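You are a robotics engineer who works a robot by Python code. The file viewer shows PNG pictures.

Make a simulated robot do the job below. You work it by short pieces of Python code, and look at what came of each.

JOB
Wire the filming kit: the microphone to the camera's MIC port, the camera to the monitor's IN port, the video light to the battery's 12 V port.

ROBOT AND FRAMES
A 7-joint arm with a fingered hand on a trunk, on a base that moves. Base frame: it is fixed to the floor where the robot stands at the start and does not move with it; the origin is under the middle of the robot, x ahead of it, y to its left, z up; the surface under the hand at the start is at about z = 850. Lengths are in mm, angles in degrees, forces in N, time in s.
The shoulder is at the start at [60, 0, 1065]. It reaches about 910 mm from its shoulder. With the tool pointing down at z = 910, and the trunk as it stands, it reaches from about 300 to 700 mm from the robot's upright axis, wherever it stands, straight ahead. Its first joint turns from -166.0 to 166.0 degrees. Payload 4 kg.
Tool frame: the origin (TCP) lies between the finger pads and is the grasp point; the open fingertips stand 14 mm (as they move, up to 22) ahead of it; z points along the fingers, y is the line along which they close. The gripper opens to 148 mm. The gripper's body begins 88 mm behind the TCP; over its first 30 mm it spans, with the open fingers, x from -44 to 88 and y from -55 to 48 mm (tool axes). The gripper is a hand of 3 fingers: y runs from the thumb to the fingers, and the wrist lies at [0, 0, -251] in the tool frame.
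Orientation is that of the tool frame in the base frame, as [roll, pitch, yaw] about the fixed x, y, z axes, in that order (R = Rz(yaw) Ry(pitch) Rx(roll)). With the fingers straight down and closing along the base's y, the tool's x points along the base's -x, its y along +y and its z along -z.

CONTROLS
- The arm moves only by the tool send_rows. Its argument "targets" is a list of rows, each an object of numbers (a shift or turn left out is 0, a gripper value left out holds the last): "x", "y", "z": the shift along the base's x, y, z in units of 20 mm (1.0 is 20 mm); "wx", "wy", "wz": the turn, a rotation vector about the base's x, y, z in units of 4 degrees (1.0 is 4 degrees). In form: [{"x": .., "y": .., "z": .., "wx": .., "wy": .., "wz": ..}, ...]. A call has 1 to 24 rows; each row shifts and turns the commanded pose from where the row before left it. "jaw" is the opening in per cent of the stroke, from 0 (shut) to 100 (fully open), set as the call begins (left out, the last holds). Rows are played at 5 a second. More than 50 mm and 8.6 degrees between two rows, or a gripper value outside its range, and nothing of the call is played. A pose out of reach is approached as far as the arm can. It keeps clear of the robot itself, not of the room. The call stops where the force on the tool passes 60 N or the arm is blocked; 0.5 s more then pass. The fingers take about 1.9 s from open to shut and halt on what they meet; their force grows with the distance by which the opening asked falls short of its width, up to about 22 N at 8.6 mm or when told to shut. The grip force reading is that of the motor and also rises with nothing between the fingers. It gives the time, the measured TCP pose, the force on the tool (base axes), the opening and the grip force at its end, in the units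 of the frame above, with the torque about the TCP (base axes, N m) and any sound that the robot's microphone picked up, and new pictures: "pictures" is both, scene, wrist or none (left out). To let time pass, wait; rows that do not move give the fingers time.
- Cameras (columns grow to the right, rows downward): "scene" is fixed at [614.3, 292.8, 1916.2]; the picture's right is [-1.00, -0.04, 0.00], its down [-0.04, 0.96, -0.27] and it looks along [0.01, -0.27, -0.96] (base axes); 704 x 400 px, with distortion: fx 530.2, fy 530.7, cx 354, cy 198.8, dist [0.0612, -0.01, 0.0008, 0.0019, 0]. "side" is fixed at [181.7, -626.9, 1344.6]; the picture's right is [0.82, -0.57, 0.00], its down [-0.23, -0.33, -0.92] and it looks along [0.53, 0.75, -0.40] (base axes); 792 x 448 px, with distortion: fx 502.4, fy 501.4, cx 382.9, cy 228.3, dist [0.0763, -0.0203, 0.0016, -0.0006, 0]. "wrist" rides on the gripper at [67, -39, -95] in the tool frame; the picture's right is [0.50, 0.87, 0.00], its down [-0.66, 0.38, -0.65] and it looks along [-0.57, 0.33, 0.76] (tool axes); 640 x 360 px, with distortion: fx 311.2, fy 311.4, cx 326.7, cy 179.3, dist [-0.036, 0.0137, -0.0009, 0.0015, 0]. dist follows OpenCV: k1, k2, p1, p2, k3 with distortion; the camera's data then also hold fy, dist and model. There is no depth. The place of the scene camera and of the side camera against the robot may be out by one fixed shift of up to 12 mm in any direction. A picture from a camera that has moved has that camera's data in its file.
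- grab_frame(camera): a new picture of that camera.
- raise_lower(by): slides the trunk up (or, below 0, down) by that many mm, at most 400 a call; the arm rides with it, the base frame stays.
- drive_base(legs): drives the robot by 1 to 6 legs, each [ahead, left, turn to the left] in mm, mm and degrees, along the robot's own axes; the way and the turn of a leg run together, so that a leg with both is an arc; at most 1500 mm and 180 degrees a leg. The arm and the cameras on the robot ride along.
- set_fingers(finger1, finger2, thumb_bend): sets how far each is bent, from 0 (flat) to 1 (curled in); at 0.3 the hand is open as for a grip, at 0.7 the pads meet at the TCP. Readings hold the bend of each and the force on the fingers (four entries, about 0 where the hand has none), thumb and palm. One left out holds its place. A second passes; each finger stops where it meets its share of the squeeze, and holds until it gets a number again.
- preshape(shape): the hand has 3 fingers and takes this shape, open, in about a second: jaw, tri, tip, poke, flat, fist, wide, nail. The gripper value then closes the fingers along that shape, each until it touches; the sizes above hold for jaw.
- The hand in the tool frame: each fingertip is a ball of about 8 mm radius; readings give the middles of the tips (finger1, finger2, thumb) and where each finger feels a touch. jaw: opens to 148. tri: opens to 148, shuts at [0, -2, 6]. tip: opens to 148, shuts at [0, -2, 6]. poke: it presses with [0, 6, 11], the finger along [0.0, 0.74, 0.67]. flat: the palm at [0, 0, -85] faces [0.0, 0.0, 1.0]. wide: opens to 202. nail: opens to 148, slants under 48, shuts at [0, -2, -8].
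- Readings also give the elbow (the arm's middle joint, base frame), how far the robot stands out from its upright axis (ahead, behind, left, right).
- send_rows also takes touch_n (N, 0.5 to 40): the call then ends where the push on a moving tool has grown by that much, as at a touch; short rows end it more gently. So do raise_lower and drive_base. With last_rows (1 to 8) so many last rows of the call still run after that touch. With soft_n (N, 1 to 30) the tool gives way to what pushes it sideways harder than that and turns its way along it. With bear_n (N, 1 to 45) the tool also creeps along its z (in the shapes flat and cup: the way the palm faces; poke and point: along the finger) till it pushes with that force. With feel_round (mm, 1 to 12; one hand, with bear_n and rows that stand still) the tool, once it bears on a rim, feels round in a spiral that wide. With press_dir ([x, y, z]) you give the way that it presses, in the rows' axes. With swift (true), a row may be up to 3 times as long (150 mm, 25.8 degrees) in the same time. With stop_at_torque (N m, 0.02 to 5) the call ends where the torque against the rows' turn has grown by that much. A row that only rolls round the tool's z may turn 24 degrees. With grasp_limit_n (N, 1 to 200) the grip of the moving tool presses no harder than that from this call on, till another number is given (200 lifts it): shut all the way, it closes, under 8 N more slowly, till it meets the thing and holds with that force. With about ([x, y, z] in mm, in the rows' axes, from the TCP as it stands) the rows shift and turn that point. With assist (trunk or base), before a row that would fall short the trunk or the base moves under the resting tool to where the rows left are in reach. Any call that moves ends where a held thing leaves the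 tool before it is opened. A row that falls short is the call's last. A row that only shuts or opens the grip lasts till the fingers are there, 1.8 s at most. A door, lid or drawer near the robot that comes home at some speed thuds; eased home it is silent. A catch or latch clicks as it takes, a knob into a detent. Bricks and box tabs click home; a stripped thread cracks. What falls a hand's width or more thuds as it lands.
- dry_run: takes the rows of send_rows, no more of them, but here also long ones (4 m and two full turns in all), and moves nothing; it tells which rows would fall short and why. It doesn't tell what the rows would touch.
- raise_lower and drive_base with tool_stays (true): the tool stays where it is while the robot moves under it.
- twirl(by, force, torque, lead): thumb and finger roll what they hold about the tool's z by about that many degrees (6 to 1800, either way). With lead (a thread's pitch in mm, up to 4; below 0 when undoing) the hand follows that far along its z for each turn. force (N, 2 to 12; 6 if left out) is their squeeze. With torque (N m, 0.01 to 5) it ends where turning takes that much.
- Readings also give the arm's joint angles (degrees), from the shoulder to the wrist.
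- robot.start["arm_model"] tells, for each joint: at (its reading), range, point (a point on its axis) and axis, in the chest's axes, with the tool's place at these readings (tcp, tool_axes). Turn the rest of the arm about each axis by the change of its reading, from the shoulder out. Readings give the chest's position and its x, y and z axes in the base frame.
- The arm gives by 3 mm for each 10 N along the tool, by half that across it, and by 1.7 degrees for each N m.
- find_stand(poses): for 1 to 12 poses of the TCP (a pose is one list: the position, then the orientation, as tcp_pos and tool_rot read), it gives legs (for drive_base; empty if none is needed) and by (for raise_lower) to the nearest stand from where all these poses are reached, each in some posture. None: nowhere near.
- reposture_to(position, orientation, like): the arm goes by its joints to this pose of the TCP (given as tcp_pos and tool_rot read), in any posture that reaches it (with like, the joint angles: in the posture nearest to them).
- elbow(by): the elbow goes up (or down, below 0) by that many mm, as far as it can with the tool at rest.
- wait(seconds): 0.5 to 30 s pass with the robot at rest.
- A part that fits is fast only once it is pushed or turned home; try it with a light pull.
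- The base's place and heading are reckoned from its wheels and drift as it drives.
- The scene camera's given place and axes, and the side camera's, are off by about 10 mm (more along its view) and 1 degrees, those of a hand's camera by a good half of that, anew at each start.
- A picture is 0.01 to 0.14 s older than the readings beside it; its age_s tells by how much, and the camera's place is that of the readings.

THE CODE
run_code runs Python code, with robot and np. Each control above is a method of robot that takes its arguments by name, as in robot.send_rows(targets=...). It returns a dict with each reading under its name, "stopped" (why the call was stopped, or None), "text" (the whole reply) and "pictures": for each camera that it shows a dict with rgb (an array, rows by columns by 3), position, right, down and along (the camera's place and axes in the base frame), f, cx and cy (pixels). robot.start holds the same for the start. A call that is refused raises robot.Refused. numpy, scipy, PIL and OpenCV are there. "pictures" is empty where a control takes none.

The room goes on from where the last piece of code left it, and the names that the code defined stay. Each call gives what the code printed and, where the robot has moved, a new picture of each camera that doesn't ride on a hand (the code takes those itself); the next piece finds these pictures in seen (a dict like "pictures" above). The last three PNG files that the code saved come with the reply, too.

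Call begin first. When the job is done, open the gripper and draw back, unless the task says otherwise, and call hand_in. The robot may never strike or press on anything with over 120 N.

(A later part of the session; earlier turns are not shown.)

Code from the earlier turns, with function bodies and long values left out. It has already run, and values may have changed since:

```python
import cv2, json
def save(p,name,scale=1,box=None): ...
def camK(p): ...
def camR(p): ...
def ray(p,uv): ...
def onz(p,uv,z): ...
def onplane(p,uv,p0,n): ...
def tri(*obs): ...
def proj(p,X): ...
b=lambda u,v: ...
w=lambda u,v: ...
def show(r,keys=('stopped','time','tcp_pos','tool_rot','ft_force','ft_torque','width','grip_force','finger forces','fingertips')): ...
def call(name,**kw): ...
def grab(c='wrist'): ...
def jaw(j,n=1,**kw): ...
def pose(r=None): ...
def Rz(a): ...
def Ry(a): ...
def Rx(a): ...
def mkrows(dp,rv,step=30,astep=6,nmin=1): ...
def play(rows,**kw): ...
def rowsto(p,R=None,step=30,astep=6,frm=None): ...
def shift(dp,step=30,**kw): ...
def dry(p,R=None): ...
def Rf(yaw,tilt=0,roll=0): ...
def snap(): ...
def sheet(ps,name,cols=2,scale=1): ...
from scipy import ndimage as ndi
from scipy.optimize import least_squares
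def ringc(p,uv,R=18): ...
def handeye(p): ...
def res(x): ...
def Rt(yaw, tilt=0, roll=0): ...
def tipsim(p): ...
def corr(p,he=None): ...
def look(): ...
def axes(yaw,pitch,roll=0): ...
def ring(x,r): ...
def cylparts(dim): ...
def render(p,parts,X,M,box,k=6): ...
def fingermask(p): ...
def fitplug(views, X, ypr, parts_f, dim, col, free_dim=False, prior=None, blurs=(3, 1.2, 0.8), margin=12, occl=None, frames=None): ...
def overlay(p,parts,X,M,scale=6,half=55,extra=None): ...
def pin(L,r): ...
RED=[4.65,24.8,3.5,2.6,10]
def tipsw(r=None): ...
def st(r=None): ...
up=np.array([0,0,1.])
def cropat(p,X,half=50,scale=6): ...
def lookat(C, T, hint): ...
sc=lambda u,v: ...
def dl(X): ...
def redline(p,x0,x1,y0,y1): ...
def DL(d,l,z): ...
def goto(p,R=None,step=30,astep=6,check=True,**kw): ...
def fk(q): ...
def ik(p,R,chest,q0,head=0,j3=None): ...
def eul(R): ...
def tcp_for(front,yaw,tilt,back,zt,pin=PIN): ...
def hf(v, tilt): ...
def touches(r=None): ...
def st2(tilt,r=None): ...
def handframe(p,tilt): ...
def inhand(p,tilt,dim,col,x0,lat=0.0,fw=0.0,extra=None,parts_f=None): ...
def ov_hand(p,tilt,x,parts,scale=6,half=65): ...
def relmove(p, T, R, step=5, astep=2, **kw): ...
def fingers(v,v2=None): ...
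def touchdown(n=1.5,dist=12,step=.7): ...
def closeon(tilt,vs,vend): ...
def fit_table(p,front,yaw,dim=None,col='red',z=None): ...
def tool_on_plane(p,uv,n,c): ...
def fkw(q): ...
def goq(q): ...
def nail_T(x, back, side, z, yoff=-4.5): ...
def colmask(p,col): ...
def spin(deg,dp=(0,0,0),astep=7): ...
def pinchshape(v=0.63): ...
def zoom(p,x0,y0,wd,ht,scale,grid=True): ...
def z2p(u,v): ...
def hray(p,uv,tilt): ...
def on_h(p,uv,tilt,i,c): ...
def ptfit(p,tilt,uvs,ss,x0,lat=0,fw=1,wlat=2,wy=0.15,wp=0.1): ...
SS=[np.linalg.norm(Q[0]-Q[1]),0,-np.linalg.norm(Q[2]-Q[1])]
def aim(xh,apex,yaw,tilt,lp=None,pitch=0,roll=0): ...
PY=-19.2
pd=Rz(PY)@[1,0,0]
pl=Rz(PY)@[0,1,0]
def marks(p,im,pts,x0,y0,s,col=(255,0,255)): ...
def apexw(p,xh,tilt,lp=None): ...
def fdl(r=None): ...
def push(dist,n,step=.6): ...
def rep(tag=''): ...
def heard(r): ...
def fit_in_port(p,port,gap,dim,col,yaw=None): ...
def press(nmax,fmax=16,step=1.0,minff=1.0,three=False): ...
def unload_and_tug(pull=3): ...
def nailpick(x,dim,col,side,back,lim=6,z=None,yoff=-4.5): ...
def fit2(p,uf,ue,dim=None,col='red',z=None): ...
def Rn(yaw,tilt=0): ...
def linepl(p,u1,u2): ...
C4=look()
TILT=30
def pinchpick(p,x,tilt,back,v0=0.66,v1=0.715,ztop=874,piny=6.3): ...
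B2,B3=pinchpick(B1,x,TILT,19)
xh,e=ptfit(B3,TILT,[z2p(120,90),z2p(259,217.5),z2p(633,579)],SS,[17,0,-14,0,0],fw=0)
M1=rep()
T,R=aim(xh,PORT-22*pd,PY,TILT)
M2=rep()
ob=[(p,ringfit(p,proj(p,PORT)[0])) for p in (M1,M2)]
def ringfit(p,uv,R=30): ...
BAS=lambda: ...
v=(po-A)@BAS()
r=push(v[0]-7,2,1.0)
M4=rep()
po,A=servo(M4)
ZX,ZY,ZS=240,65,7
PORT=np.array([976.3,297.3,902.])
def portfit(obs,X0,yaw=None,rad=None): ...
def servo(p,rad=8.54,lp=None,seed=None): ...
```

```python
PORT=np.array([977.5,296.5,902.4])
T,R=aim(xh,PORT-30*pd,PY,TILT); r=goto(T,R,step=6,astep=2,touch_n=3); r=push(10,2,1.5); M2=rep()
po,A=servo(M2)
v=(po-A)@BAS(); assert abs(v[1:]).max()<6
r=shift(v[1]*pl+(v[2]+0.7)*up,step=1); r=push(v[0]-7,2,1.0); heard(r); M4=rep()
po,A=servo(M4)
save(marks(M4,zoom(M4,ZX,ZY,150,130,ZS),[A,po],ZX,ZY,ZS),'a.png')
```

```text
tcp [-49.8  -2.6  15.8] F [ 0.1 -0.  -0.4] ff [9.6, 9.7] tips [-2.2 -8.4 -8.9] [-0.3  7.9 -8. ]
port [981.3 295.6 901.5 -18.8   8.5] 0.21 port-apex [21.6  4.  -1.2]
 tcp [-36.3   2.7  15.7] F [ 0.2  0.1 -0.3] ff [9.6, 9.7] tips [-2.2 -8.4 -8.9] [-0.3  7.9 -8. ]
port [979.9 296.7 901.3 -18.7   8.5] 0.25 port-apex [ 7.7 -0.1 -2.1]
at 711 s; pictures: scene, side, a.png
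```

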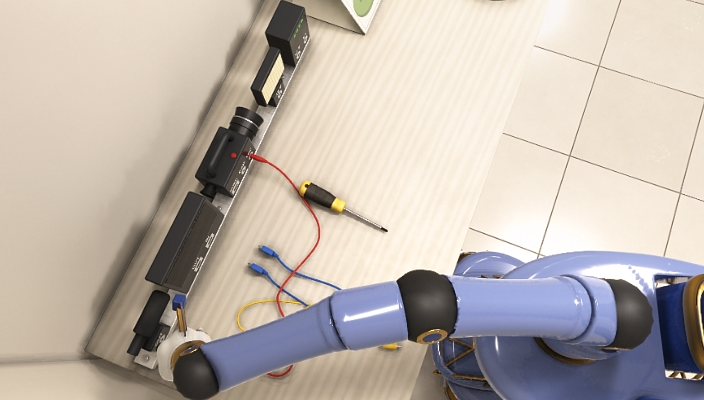

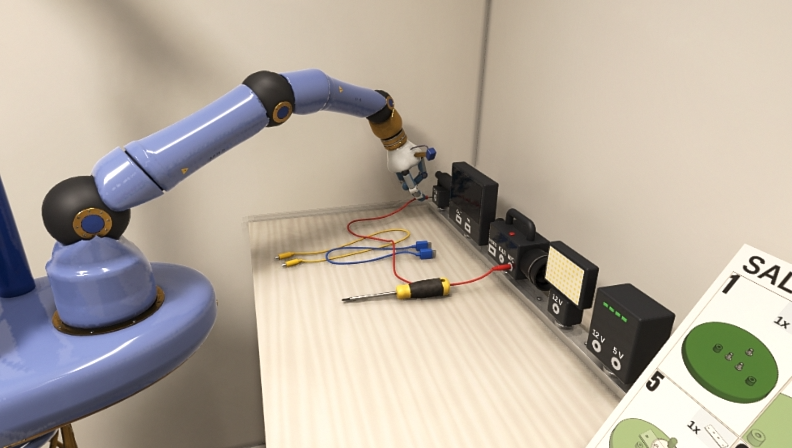

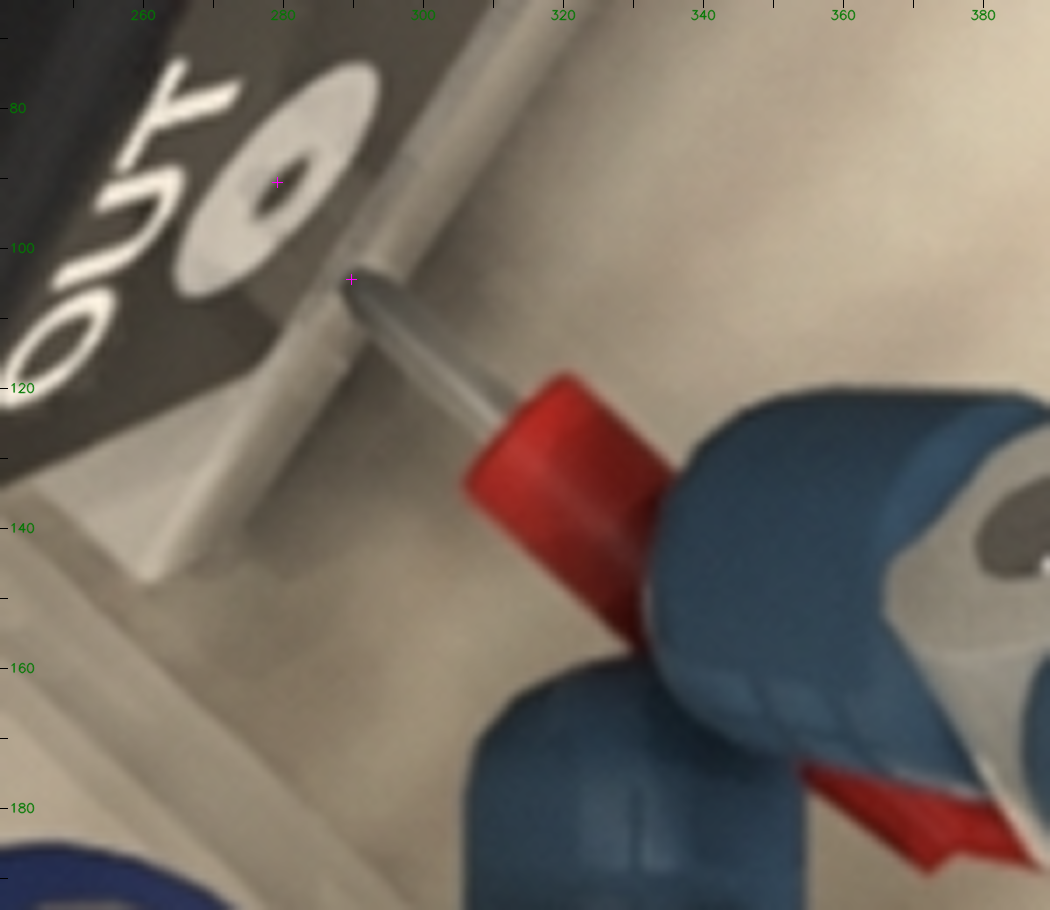

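```python
PORT=np.array([979.5,296.5,902.])
def feed(first,nmax=5,fstop=4.2,stepmm=2):
    ims=[]
    r=push(first,2.2); heard(r); p=rep(); ims.append(zoom(p,ZX,ZY,150,130,4))
    return ims
r=shift(-0.7*pl-0.9*up); ims=feed(11)
sheet(ims,'a.png',1,1.5)
```

```text
tcp [-28.4   0.9  16.2] F [-2.2 -0.3 -0.4] ff [8.2, 8.3] tips [ 2.  -9.1 -4.2] [ 2.5  8.  -5.3]
at 717 s; pictures: scene, side, a.png
```

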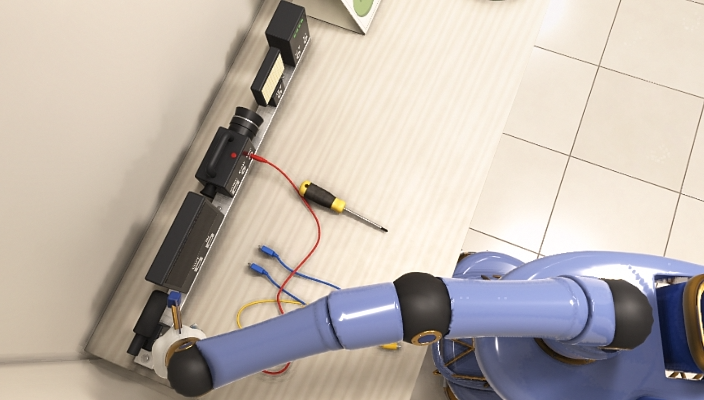

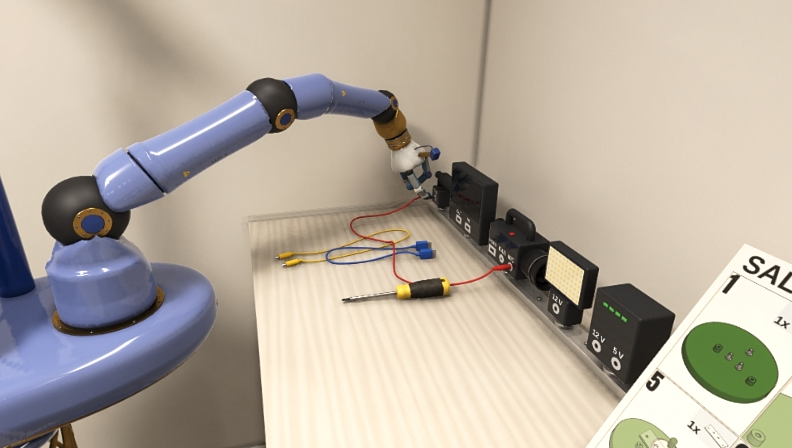

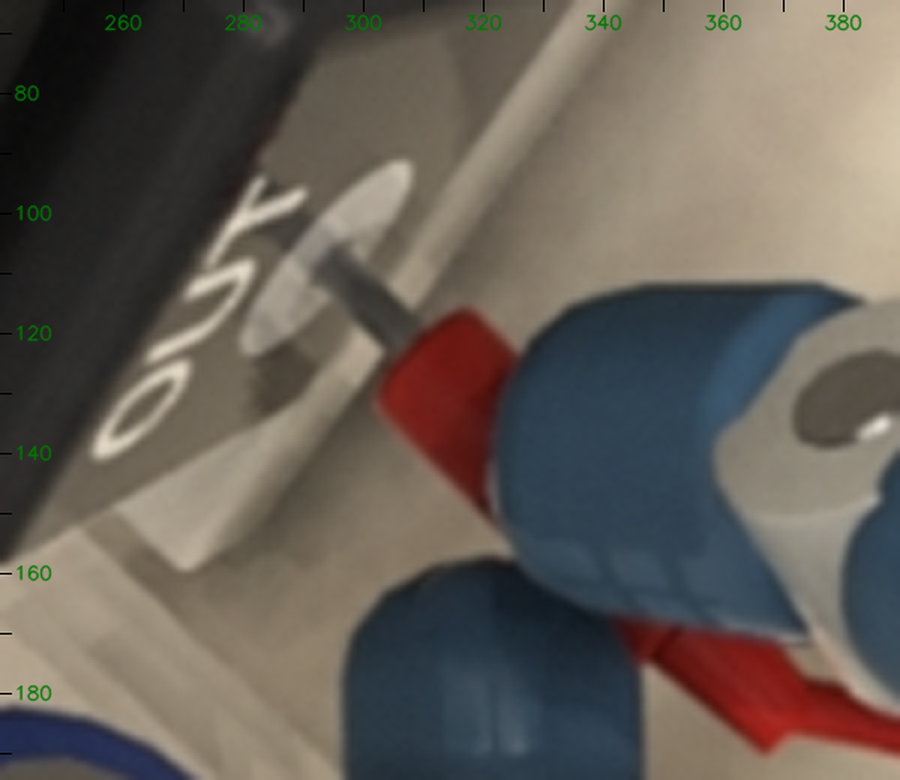

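```python
M5=look(); st2(TILT)
H0=onplane(M5,(294,107.5),PORT,pd); print((H0-PORT)@BAS())
O,Rr=handframe(M5,TILT); Hh=Rr.T@(H0-O); print('hole in hand',Hh)
def f(x):
    a=axes(x[3],x[4])[:,0]; X=x[:3]+np.outer([0,-35.2],a); y=x[1]+(2-x[0])/a[0]*a[1]; z=x[2]+(2-x[0])/a[0]*a[2]
    v=Hh-x[:3]; v=v-a*(v@a)
    return np.r_[(proj(M5,X@Rr.T+O)-[(310,123.3),(370,186.3)]).ravel()*2,(y+.5)*1,v*1.5,(z+11)*.7]
s=least_squares(f,xh); print(s.x,s.fun, 'visible pin',np.linalg.norm(Hh-s.x[:3]))
a=Rr@axes(s.x[3],s.x[4])[:,0]; print('axis',a@BAS()*57.3)
```

```text
z 918.4 F [-2.15, 0.39, -0.44] ff [8.2, 8.3] tips [ 2.  -9.1 -4.2] [ 2.5  8.  -5.3] touch [  4.6  -6.  -14. ] [  3.4   3.5 -13.5] -  
[ 0.  -3.3  5.1]
hole in hand [28.1 -5.8 -9.8]
[ 19.4  -4.5 -10.8  -9.8   5.9] [-0.2  0.1  0.   0.1 -1.   0.   0.3  0.1 -1.1] visible pin 8.832634372355264
axis [57.  -5.2  3.6]
at 717 s; pictures: none, as the robot has not moved
```

```python
ims=press(7,fmax=4.5,minff=3); sheet(ims[-6:],'a.png',3)
```

```text
0 tcp [-26.9   1.   15.1] F [ 0.1  0.2 -0.2] ff [8.4 7.8 0. ] tips [ -3.6  -6.6 -10. ] [-0.2  7.9 -7.5] [-44.3   0.   22.9]
1 tcp [-26.5   2.   14.6] F [ 0.2 -0.1 -0.4] ff [8.4 7.7 0. ] tips [ -3.6  -6.6 -10. ] [-0.2  7.9 -7.5] [-44.3   0.   22.9]
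2 tcp [-26.5   2.   14.7] F [-0.3  0.5  0.2] ff [8.5 7.8 0. ] tips [ -3.6  -6.6 -10. ] [-0.2  7.9 -7.5] [-44.3   0.   22.9]
3 tcp [-24.9   0.7  15.5] F [-1.   0.1 -0.4] ff [8.4 7.7 0. ] tips [ -4.8  -6.1 -10.6] [-0.2  7.9 -7.5] [-44.3   0.   22.9]
  stopped: stopped in row 3: the held thing left the tool; the commanded pose is 
4 tcp [-24.4   1.8  14.6] F [ 0.3 -0.9 -0.2] ff [0.  0.  0.1] tips [ -0.9 -11.1  -9.2] [-0.2  0.3 -3.9] [-44.3   0.   22.9]
at 722 s; pictures: scene, side, a.png
```

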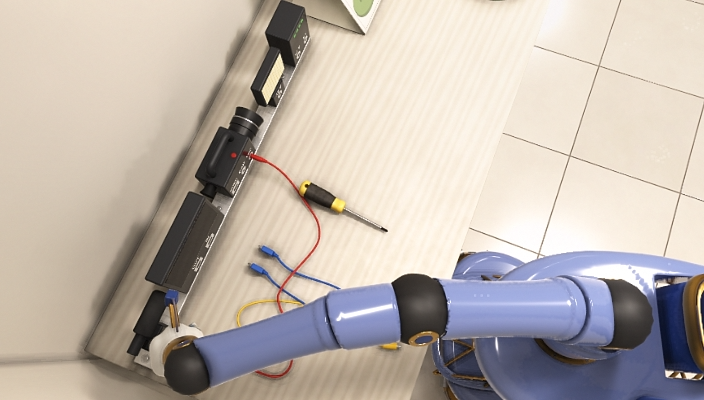

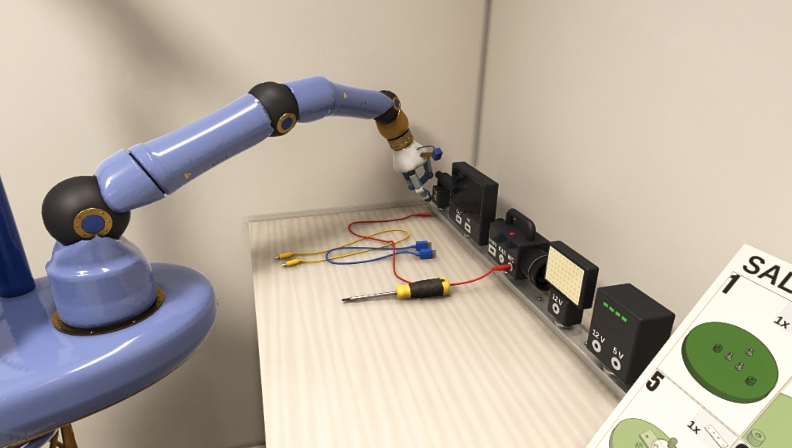

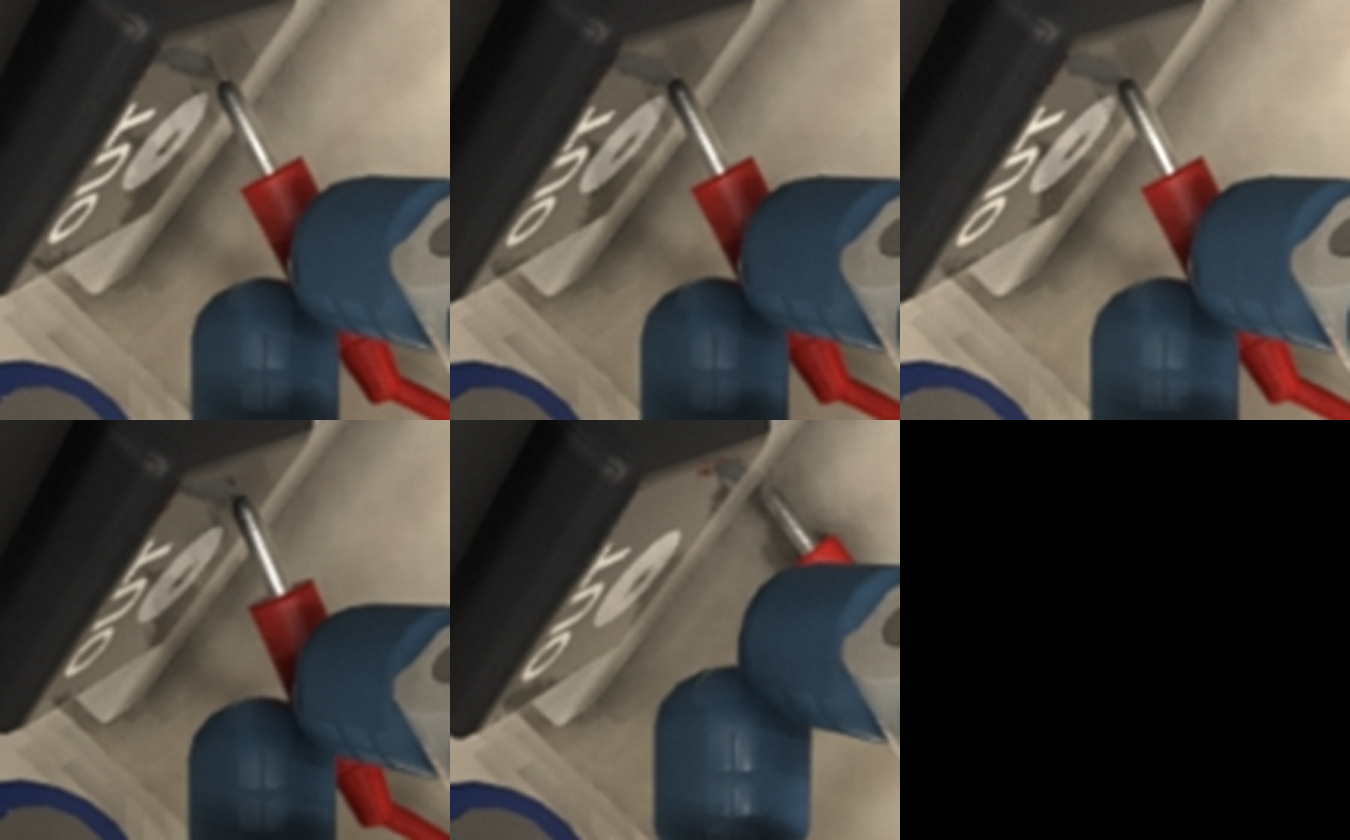

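```python
r=shift(-30*pd+5*up,step=5); r=fingers(0.62); r=shift(-25*pd-10*up,step=5); M6=rep()
save(M6,'a.png',2)
```

```text
tcp [-78.4   1.1   9.2] F [-0.1  0.2 -0.1] ff [0.0, 0.0] tips [ -6.7 -20.3 -10.7] [ -6.   19.  -10.6]
at 728 s; pictures: scene, side, a.png
```

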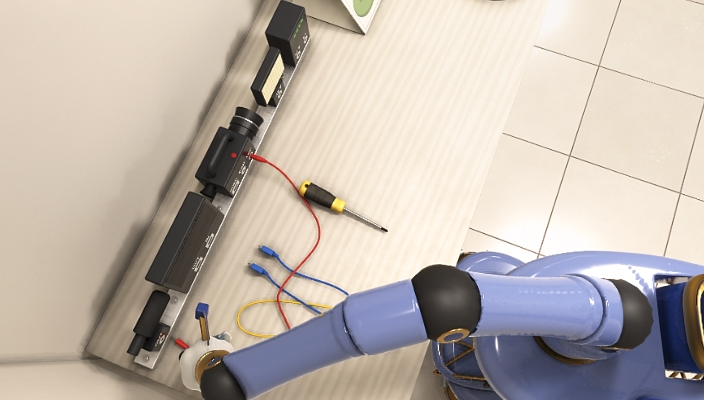

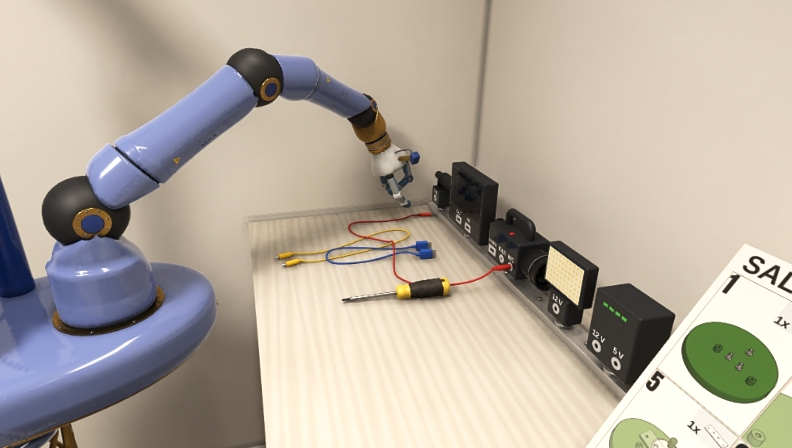

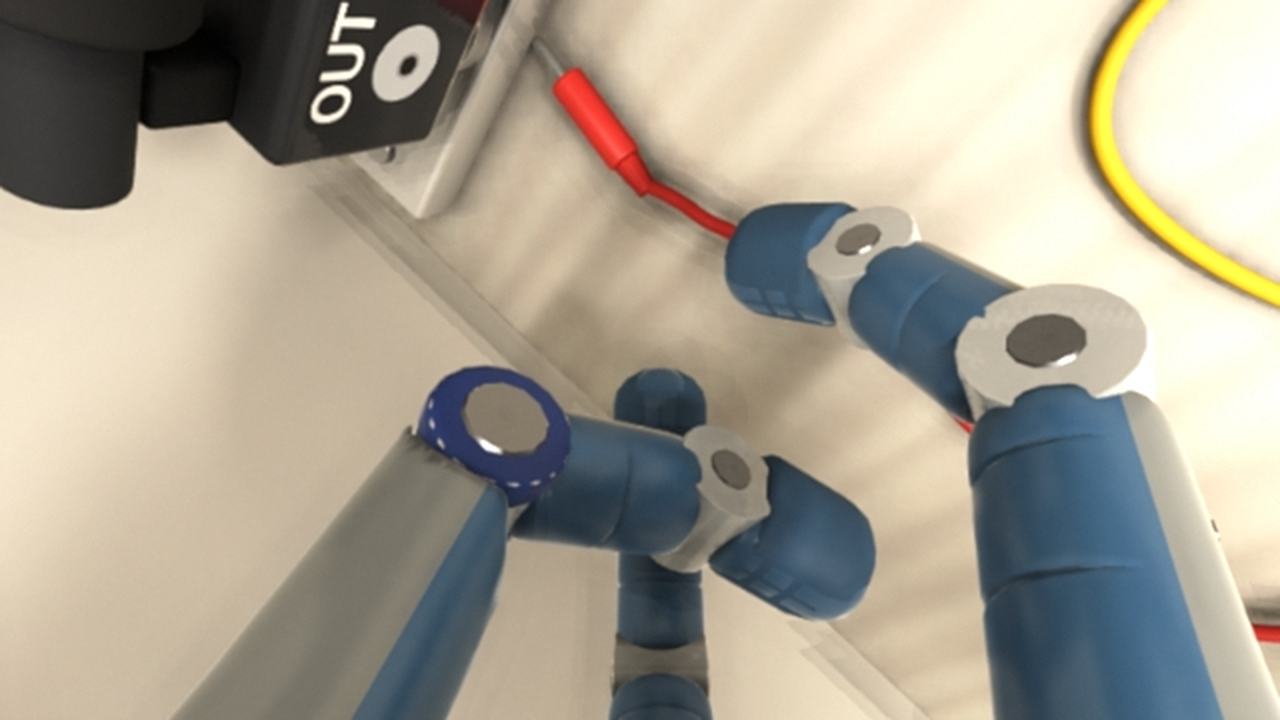

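```python
p=look(); save(p,'a.png',2); save(grab('scene'),'b.png',2); save(grab('side'),'c.png',2); st()
```

```text
t 727.6 tcp [906.1, 324.2, 911.5] F [-0.04, 0.18, -0.08] T [0.02, 0.0, 0.02] ff [0.0, 0.0, 0.1, 0.0, 0.0, 0.0] tips [[20.3, 11.2, 5.9], [-19.0, 10.5, 6.2]] bend [0.62, 0.62, 1.0]
at 728 s; pictures: a.png, b.png, c.png
```

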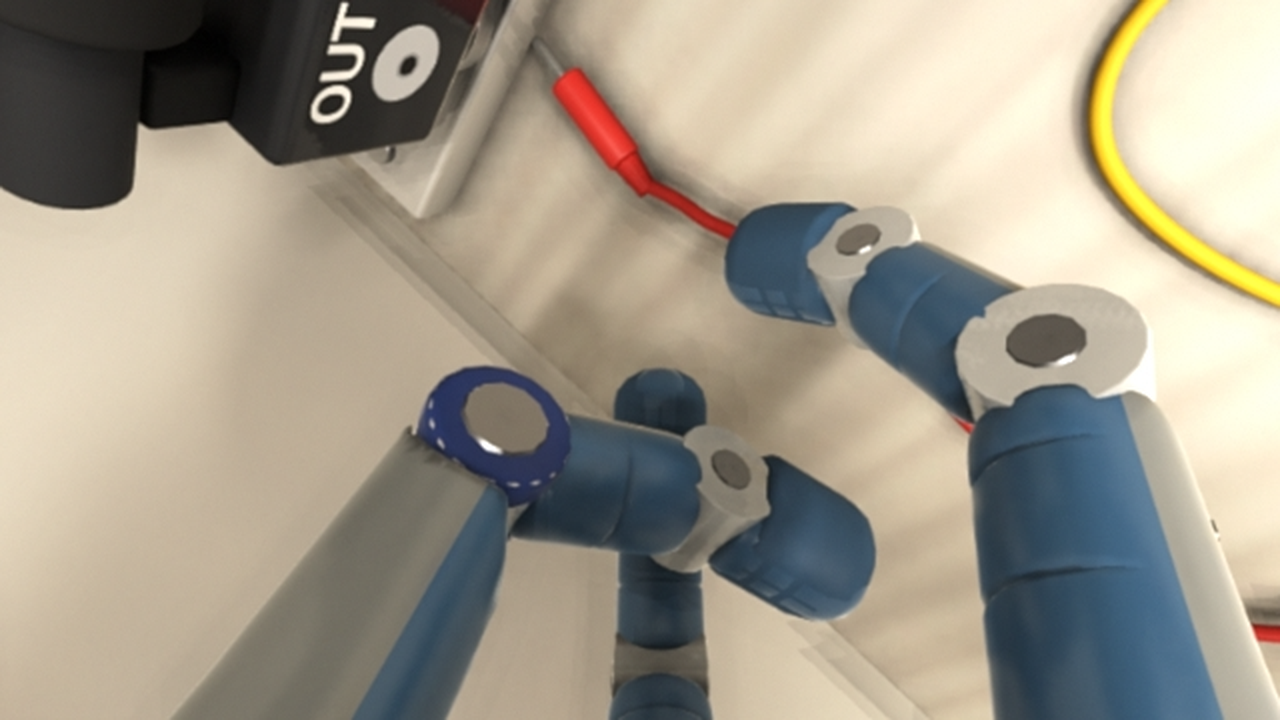

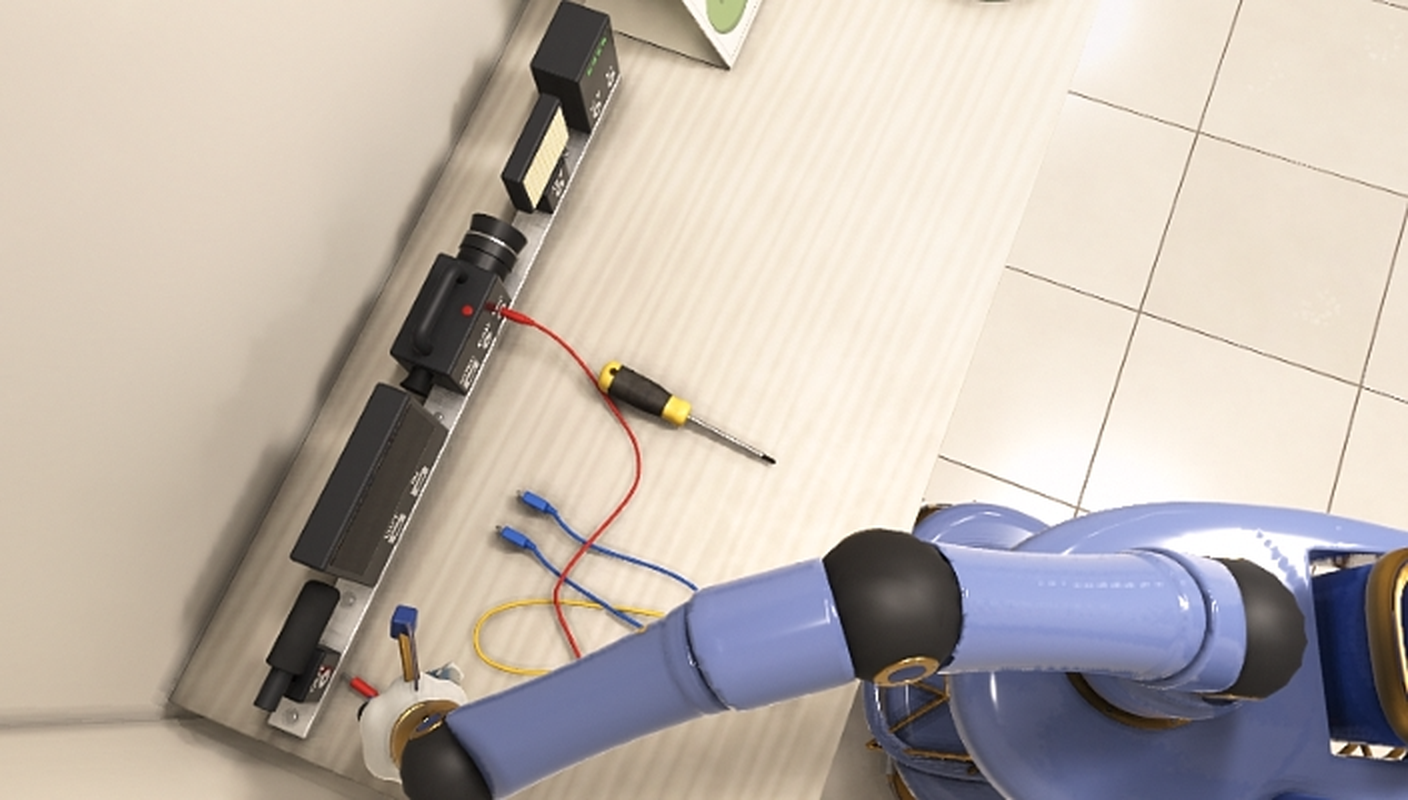

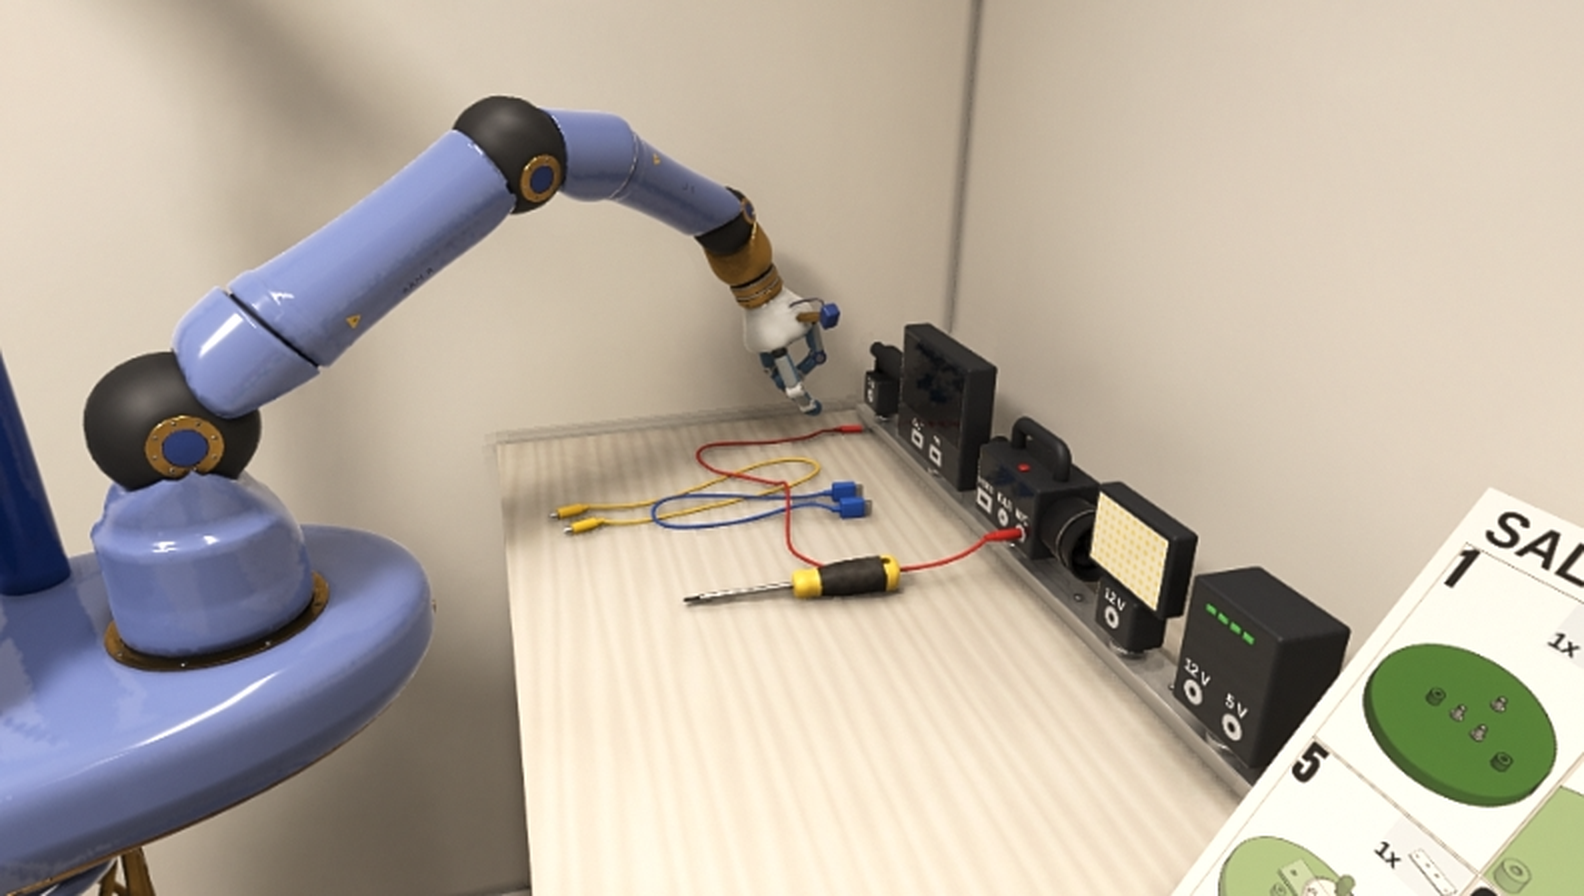

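```python
x=fit2(p,w(568,80),w(645,188)); print(x,dl(x[:3]),dl(PORT))
print(call('wait',seconds=.5)['text'])
```

```text
[967.  298.8 855.6 -29.7  -0.3] [811.8 604.4 855.6] [824.3 606.5 902. ]
time: 728.1
tcp_pos: [906.1, 324.2, 911.5]
tool_rot: [-152.3, 0.4, -104.7]
ft_force: [-0.2, 0.3, -0.1]
mean force: [-0.09, 0.1, 0.06]
ft_torque: [-0.01, -0.01, -0.03]
width: 37.0
grip_force: 0.0
shape: fingers
bend: [0.62, 0.62, 1.0]
finger forces: [0.0, 0.1, 0.0, 0.1, 0.0, 0.0]
fingertips: [[20.3, 11.2, 5.9], [-19.0, 10.5, 6.2], [-0.1, 28.4, -38.5]]
joint angles: [0.2, 52.1, 24.4, 66.0, -44.6, 46.1, -127.4]
elbow: [504.0, 237.7, 1231.9]
trunk travel left (down, up): [-489.0, 101.0]
robot x, y, heading: [158.9, 219.7, 0.0]
stands out: [766.0, 346.0, 325.0, 301.0]
chest position: [160.8, 221.7, 1053.8]
chest axes: [[1.0, 0.0039, -0.0001], [-0.0039, 1.0, -0.0001], [0.0001, 0.0001, 1.0]]
at 728 s; pictures: scene, side
```

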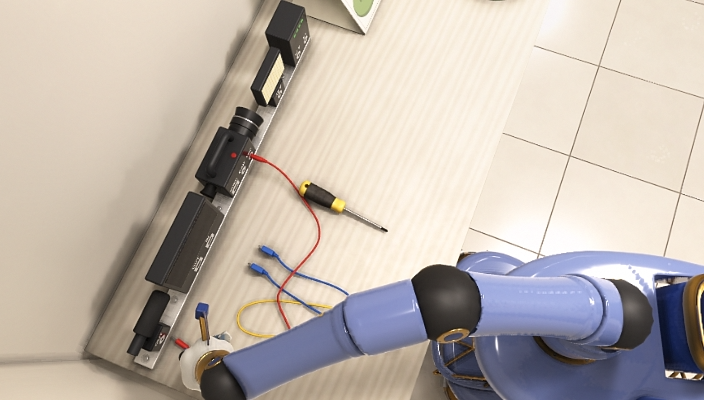

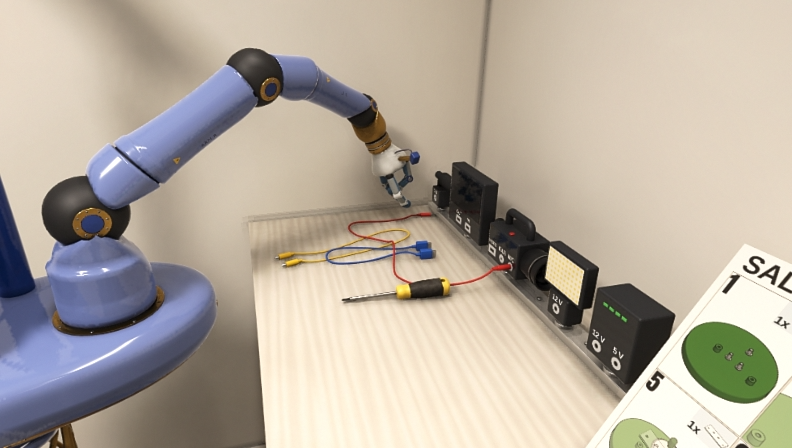

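```python
r=call('send_rows',targets=[{}],grasp_limit_n=10); st()
T,R=tcp_for(x[:3],x[3],30,21,885,np.array([0,6.3,5.7])); print(T,dl(T),dry(T,R))
r=goto(T-8*pd,R,step=4,astep=2,touch_n=3); r=call('wait',seconds=.5); st(); print(r['joint angles'],r['elbow'])
p=look(); x=fit_table(p,x,x[3]); print(x,dl(x[:3]))
save(p,'a.png',2); save(overlay(p,cylparts(RED),x[:3],axes(*x[3:5]),4,90),'b.png')
```

```text
t 728.5 tcp [906.1, 324.2, 911.5] F [0.05, -0.38, -0.05] T [0.04, 0.0, -0.01] ff [0.0, 0.0, 0.1, 0.1, 0.0, 0.0] tips [[20.3, 11.2, 5.9], [-19.0, 10.5, 6.2]] bend [0.62, 0.62, 0.99] 
[951.  307.9 885. ] [793.7 607.7 885. ] every row is in reach
fingertips at the last pose, as now bent (base frame): [[936.0, 293.0, 875.0], [955.0, 327.0, 875.0], [913.0, 329.0, 905.0]]
t 731.9 tcp [944.0, 310.6, 886.6] F [0.11, -0.11, -0.24] T [0.06, -0.03, 0.01] ff [0.0, 0.0, 0.0, 0.0, 0.0, 0.0] tips [[20.3, 11.2, 5.9], [-19.0, 10.5, 6.2]] bend [0.62, 0.62, 1.0] 
[-6.8, 63.5, 17.9, 47.0, -45.4, 54.6, -116.4] [535.1, 270.1, 1173.8]
[968.8 297.9 855.7 -29.   -1.1] [813.8 604.2 855.7]
at 732 s; pictures: scene, side, a.png, b.png
```

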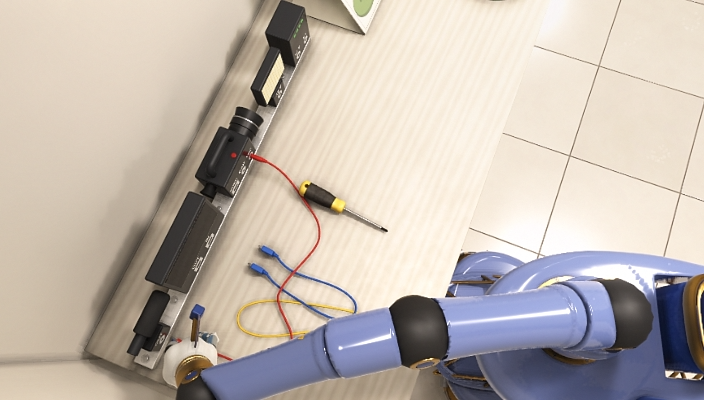

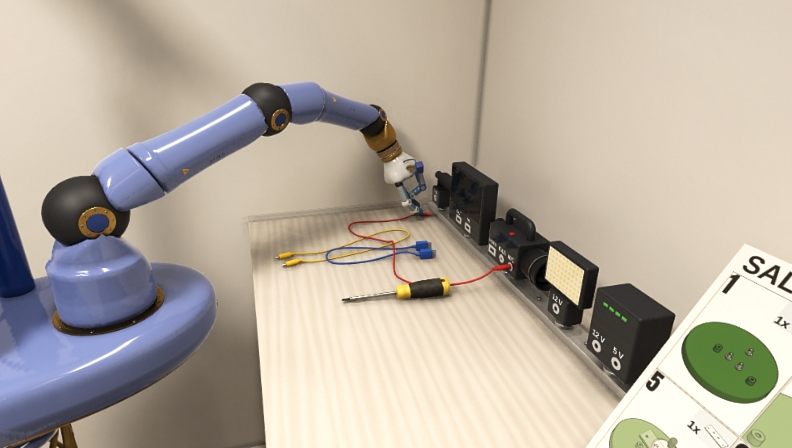

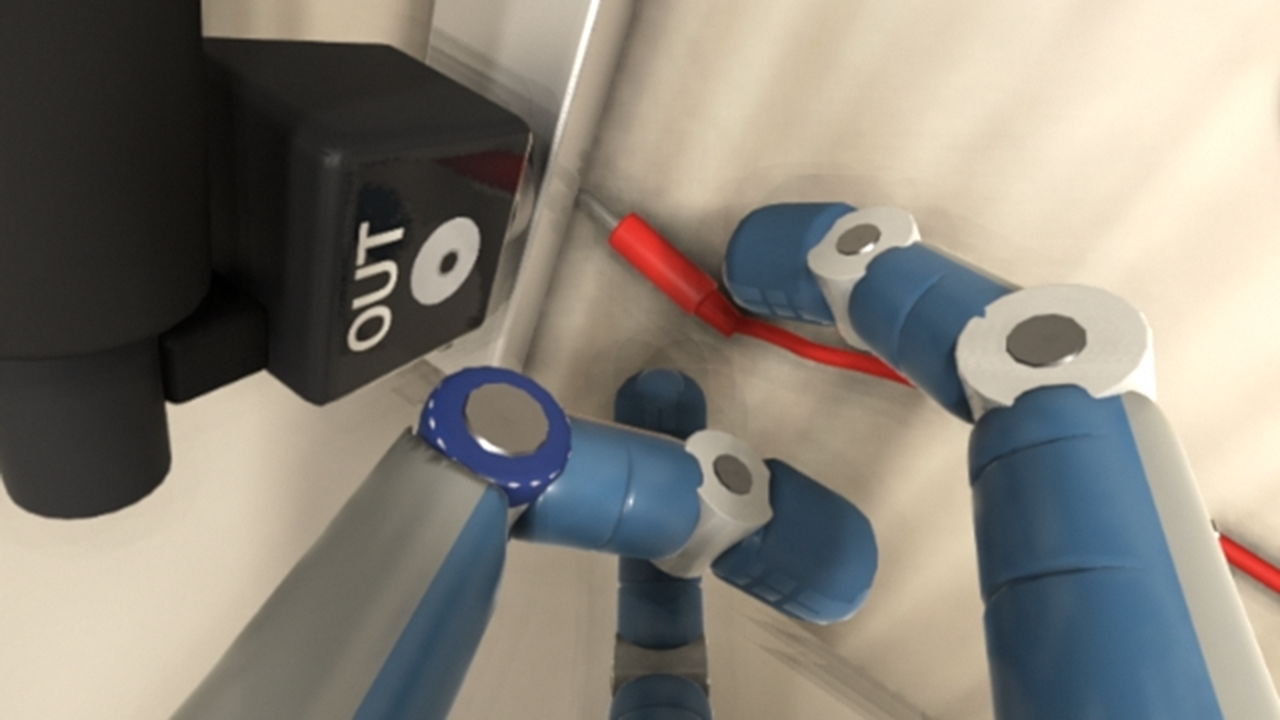

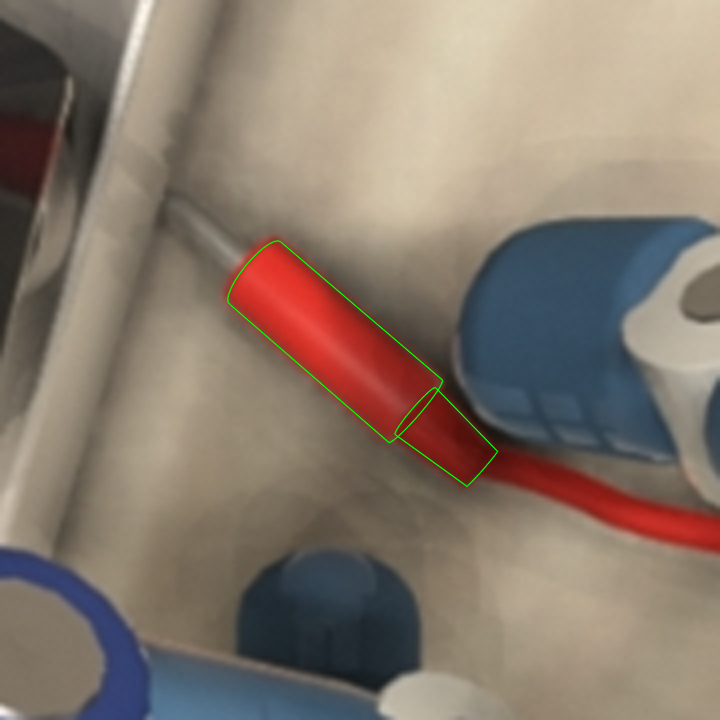

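```python
pa,pb=pinchpick(p,x,30,19)
print(ZX,ZY,ZS,SS)
sheet([zoom(pa,ZX-20,ZY-20,180,160,4),zoom(pb,ZX-20,ZY-20,180,160,4)],'a.png'); save(pb,'b.png',2)
```

```text
z 868.4 F [0.2, -0.1, 1.6] ff [0.7, 0.2] tips [ -4.3 -14.3  -8.9] [-3.9 13.2 -8.8] touch [ -2.   -9.1 -18.6] - - stopped in row 15: the force on the tool 
z 868.6 F [0.4, -0.05, 0.94] ff [1.2, 0.0] tips [ -4.3 -14.3  -8.9] [-3.9 13.2 -8.8] touch [ -1.9 -10.5 -18.4] - -  
z 868.6 F [0.0, 0.0, 1.02] ff [0.8, 0.0] tips [ -6.1 -14.3  -9.6] [-3.9 13.2 -8.8] touch [ -4.5  -9.1 -18.3] - -  
z 868.9 F [0.1, 0.22, 0.58] ff [4.9, 3.3] tips [ -0.4 -10.7 -10.3] [ 0.   7.2 -6.8] touch [  0.3  -7.5 -15.2] [  1.1   3.1 -13. ] -  
z 871.0 F [0.0, 0.0, -0.4] ff [3.7, 3.8] tips [ -0.4 -10.7 -10.3] [ 0.   7.2 -6.8] touch [ -0.5  -5.6 -13.5] [  1.2   2.8 -13.9] -  
z 881.6 F [-0.01, -0.1, -0.28] ff [3.6, 3.9] tips [ -0.4 -10.7 -10.3] [ 0.   7.2 -6.8] touch [ -1.4  -5.9 -13.8] [  1.4   3.7 -13.8] -  
240 65 7 [np.float64(13.327254138027206), 0, np.float64(-35.18127679439385)]
at 744 s; pictures: scene, side, a.png, b.png
```

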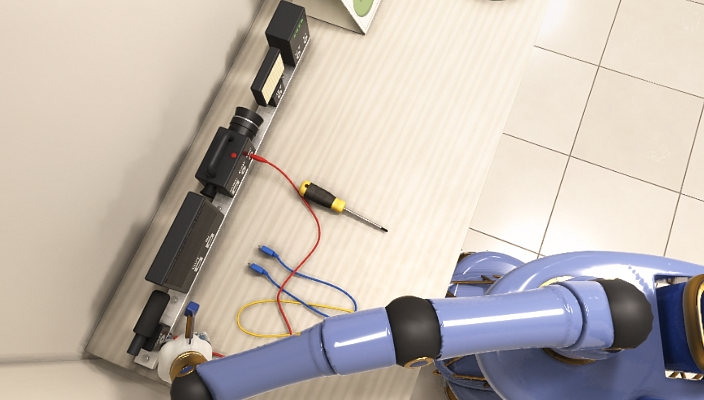

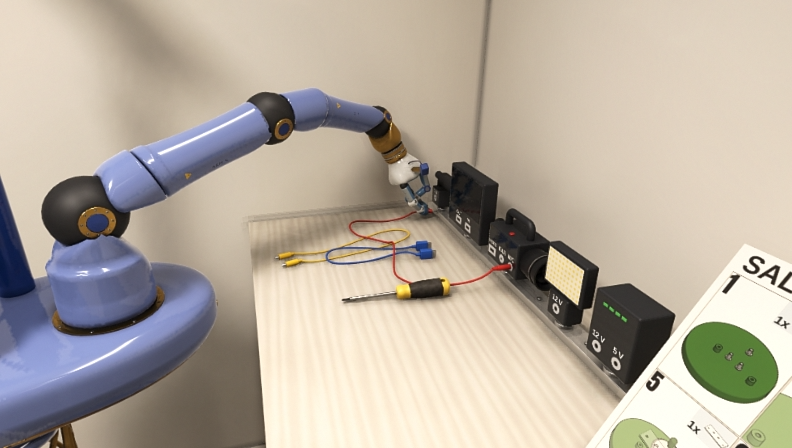

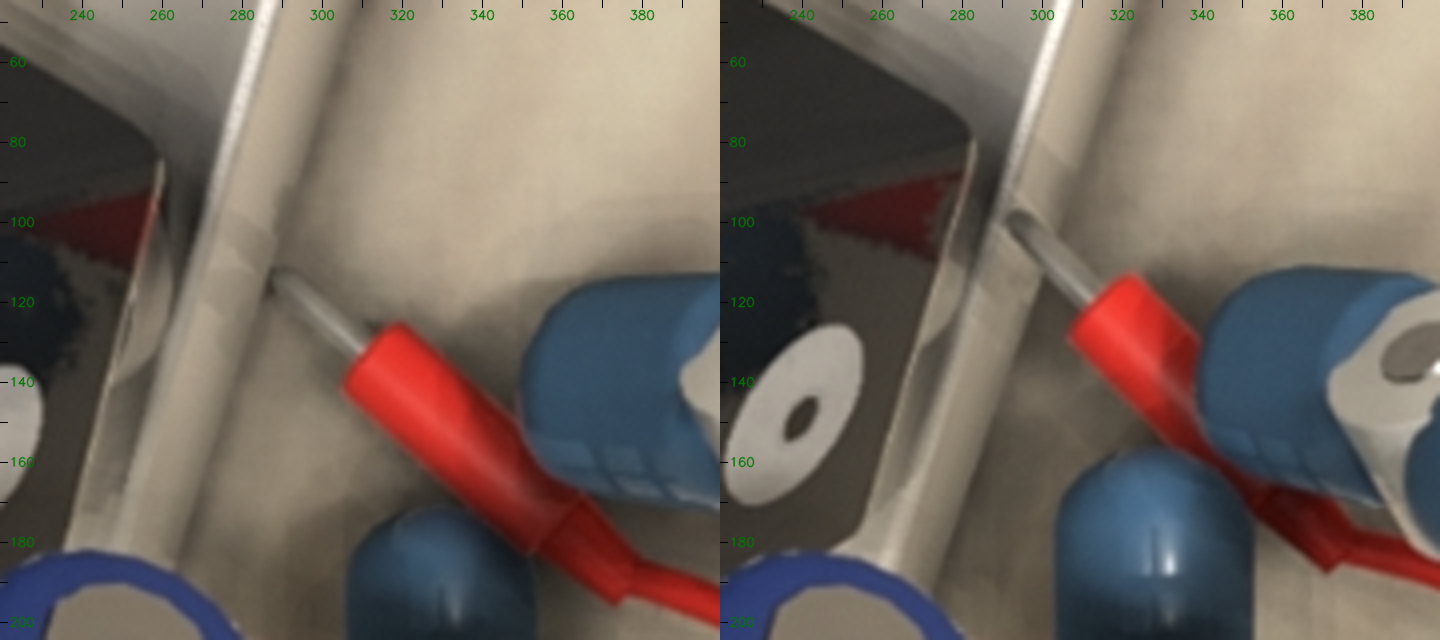

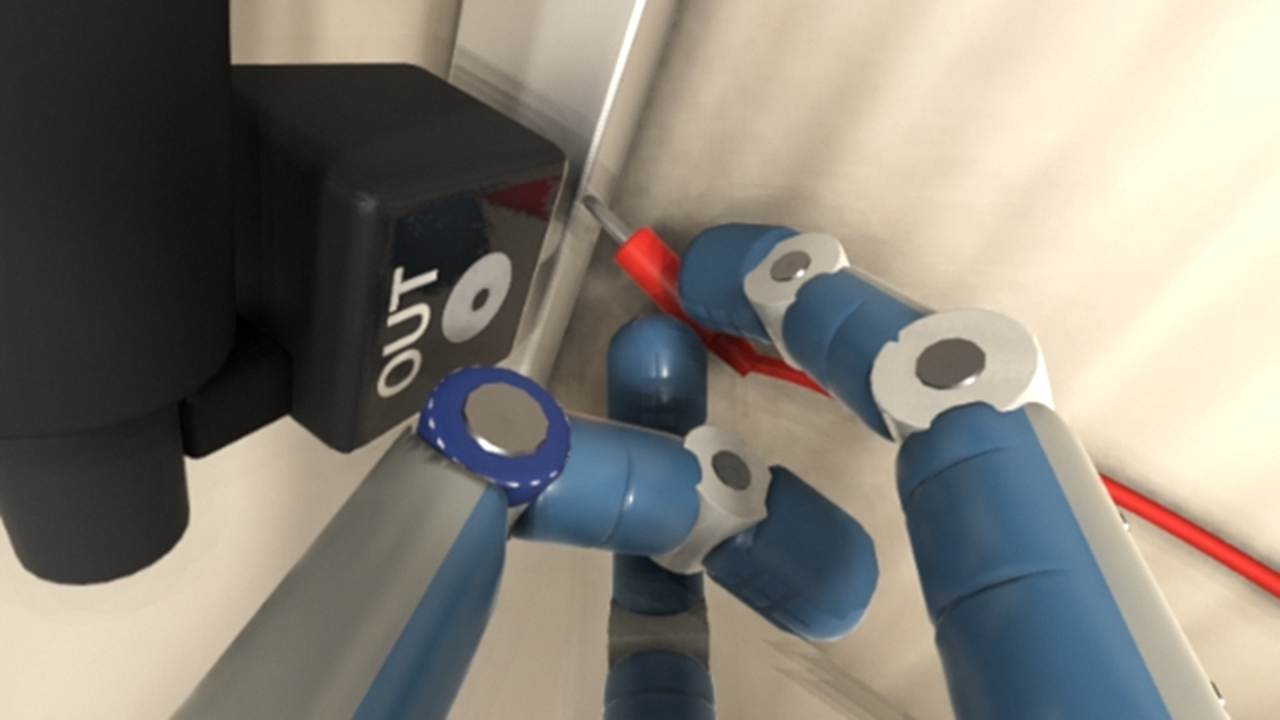

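```python
r=shift(-16*pd+2*up,step=2); st2(30)
p0,R0=pose()
r=play(mkrows([0,0,31],[0,0,8],2.5,2)); r=call('wait',seconds=1); st2(30)
p=look(); ZX,ZY,ZS=250,70,7
save(zoom(p,ZX,ZY,150,140,ZS),'a.png'); save(p,'b.png',2)
```

```text
z 883.7 F [-0.3, -0.7, -0.7] ff [3.6, 4.0] tips [ -0.4 -10.7 -10.3] [ 0.   7.2 -6.8] touch [ -1.2  -5.8 -12.7] [  1.    3.2 -14. ] -  
z 914.4 F [0.18, 0.01, -0.12] ff [3.6, 3.9] tips [ -0.4 -10.7 -10.3] [ 0.   7.2 -6.8] touch [ -0.6  -6.  -12.8] [  1.9   3.  -14.9] -
at 750 s; pictures: scene, side, a.png, b.png
```

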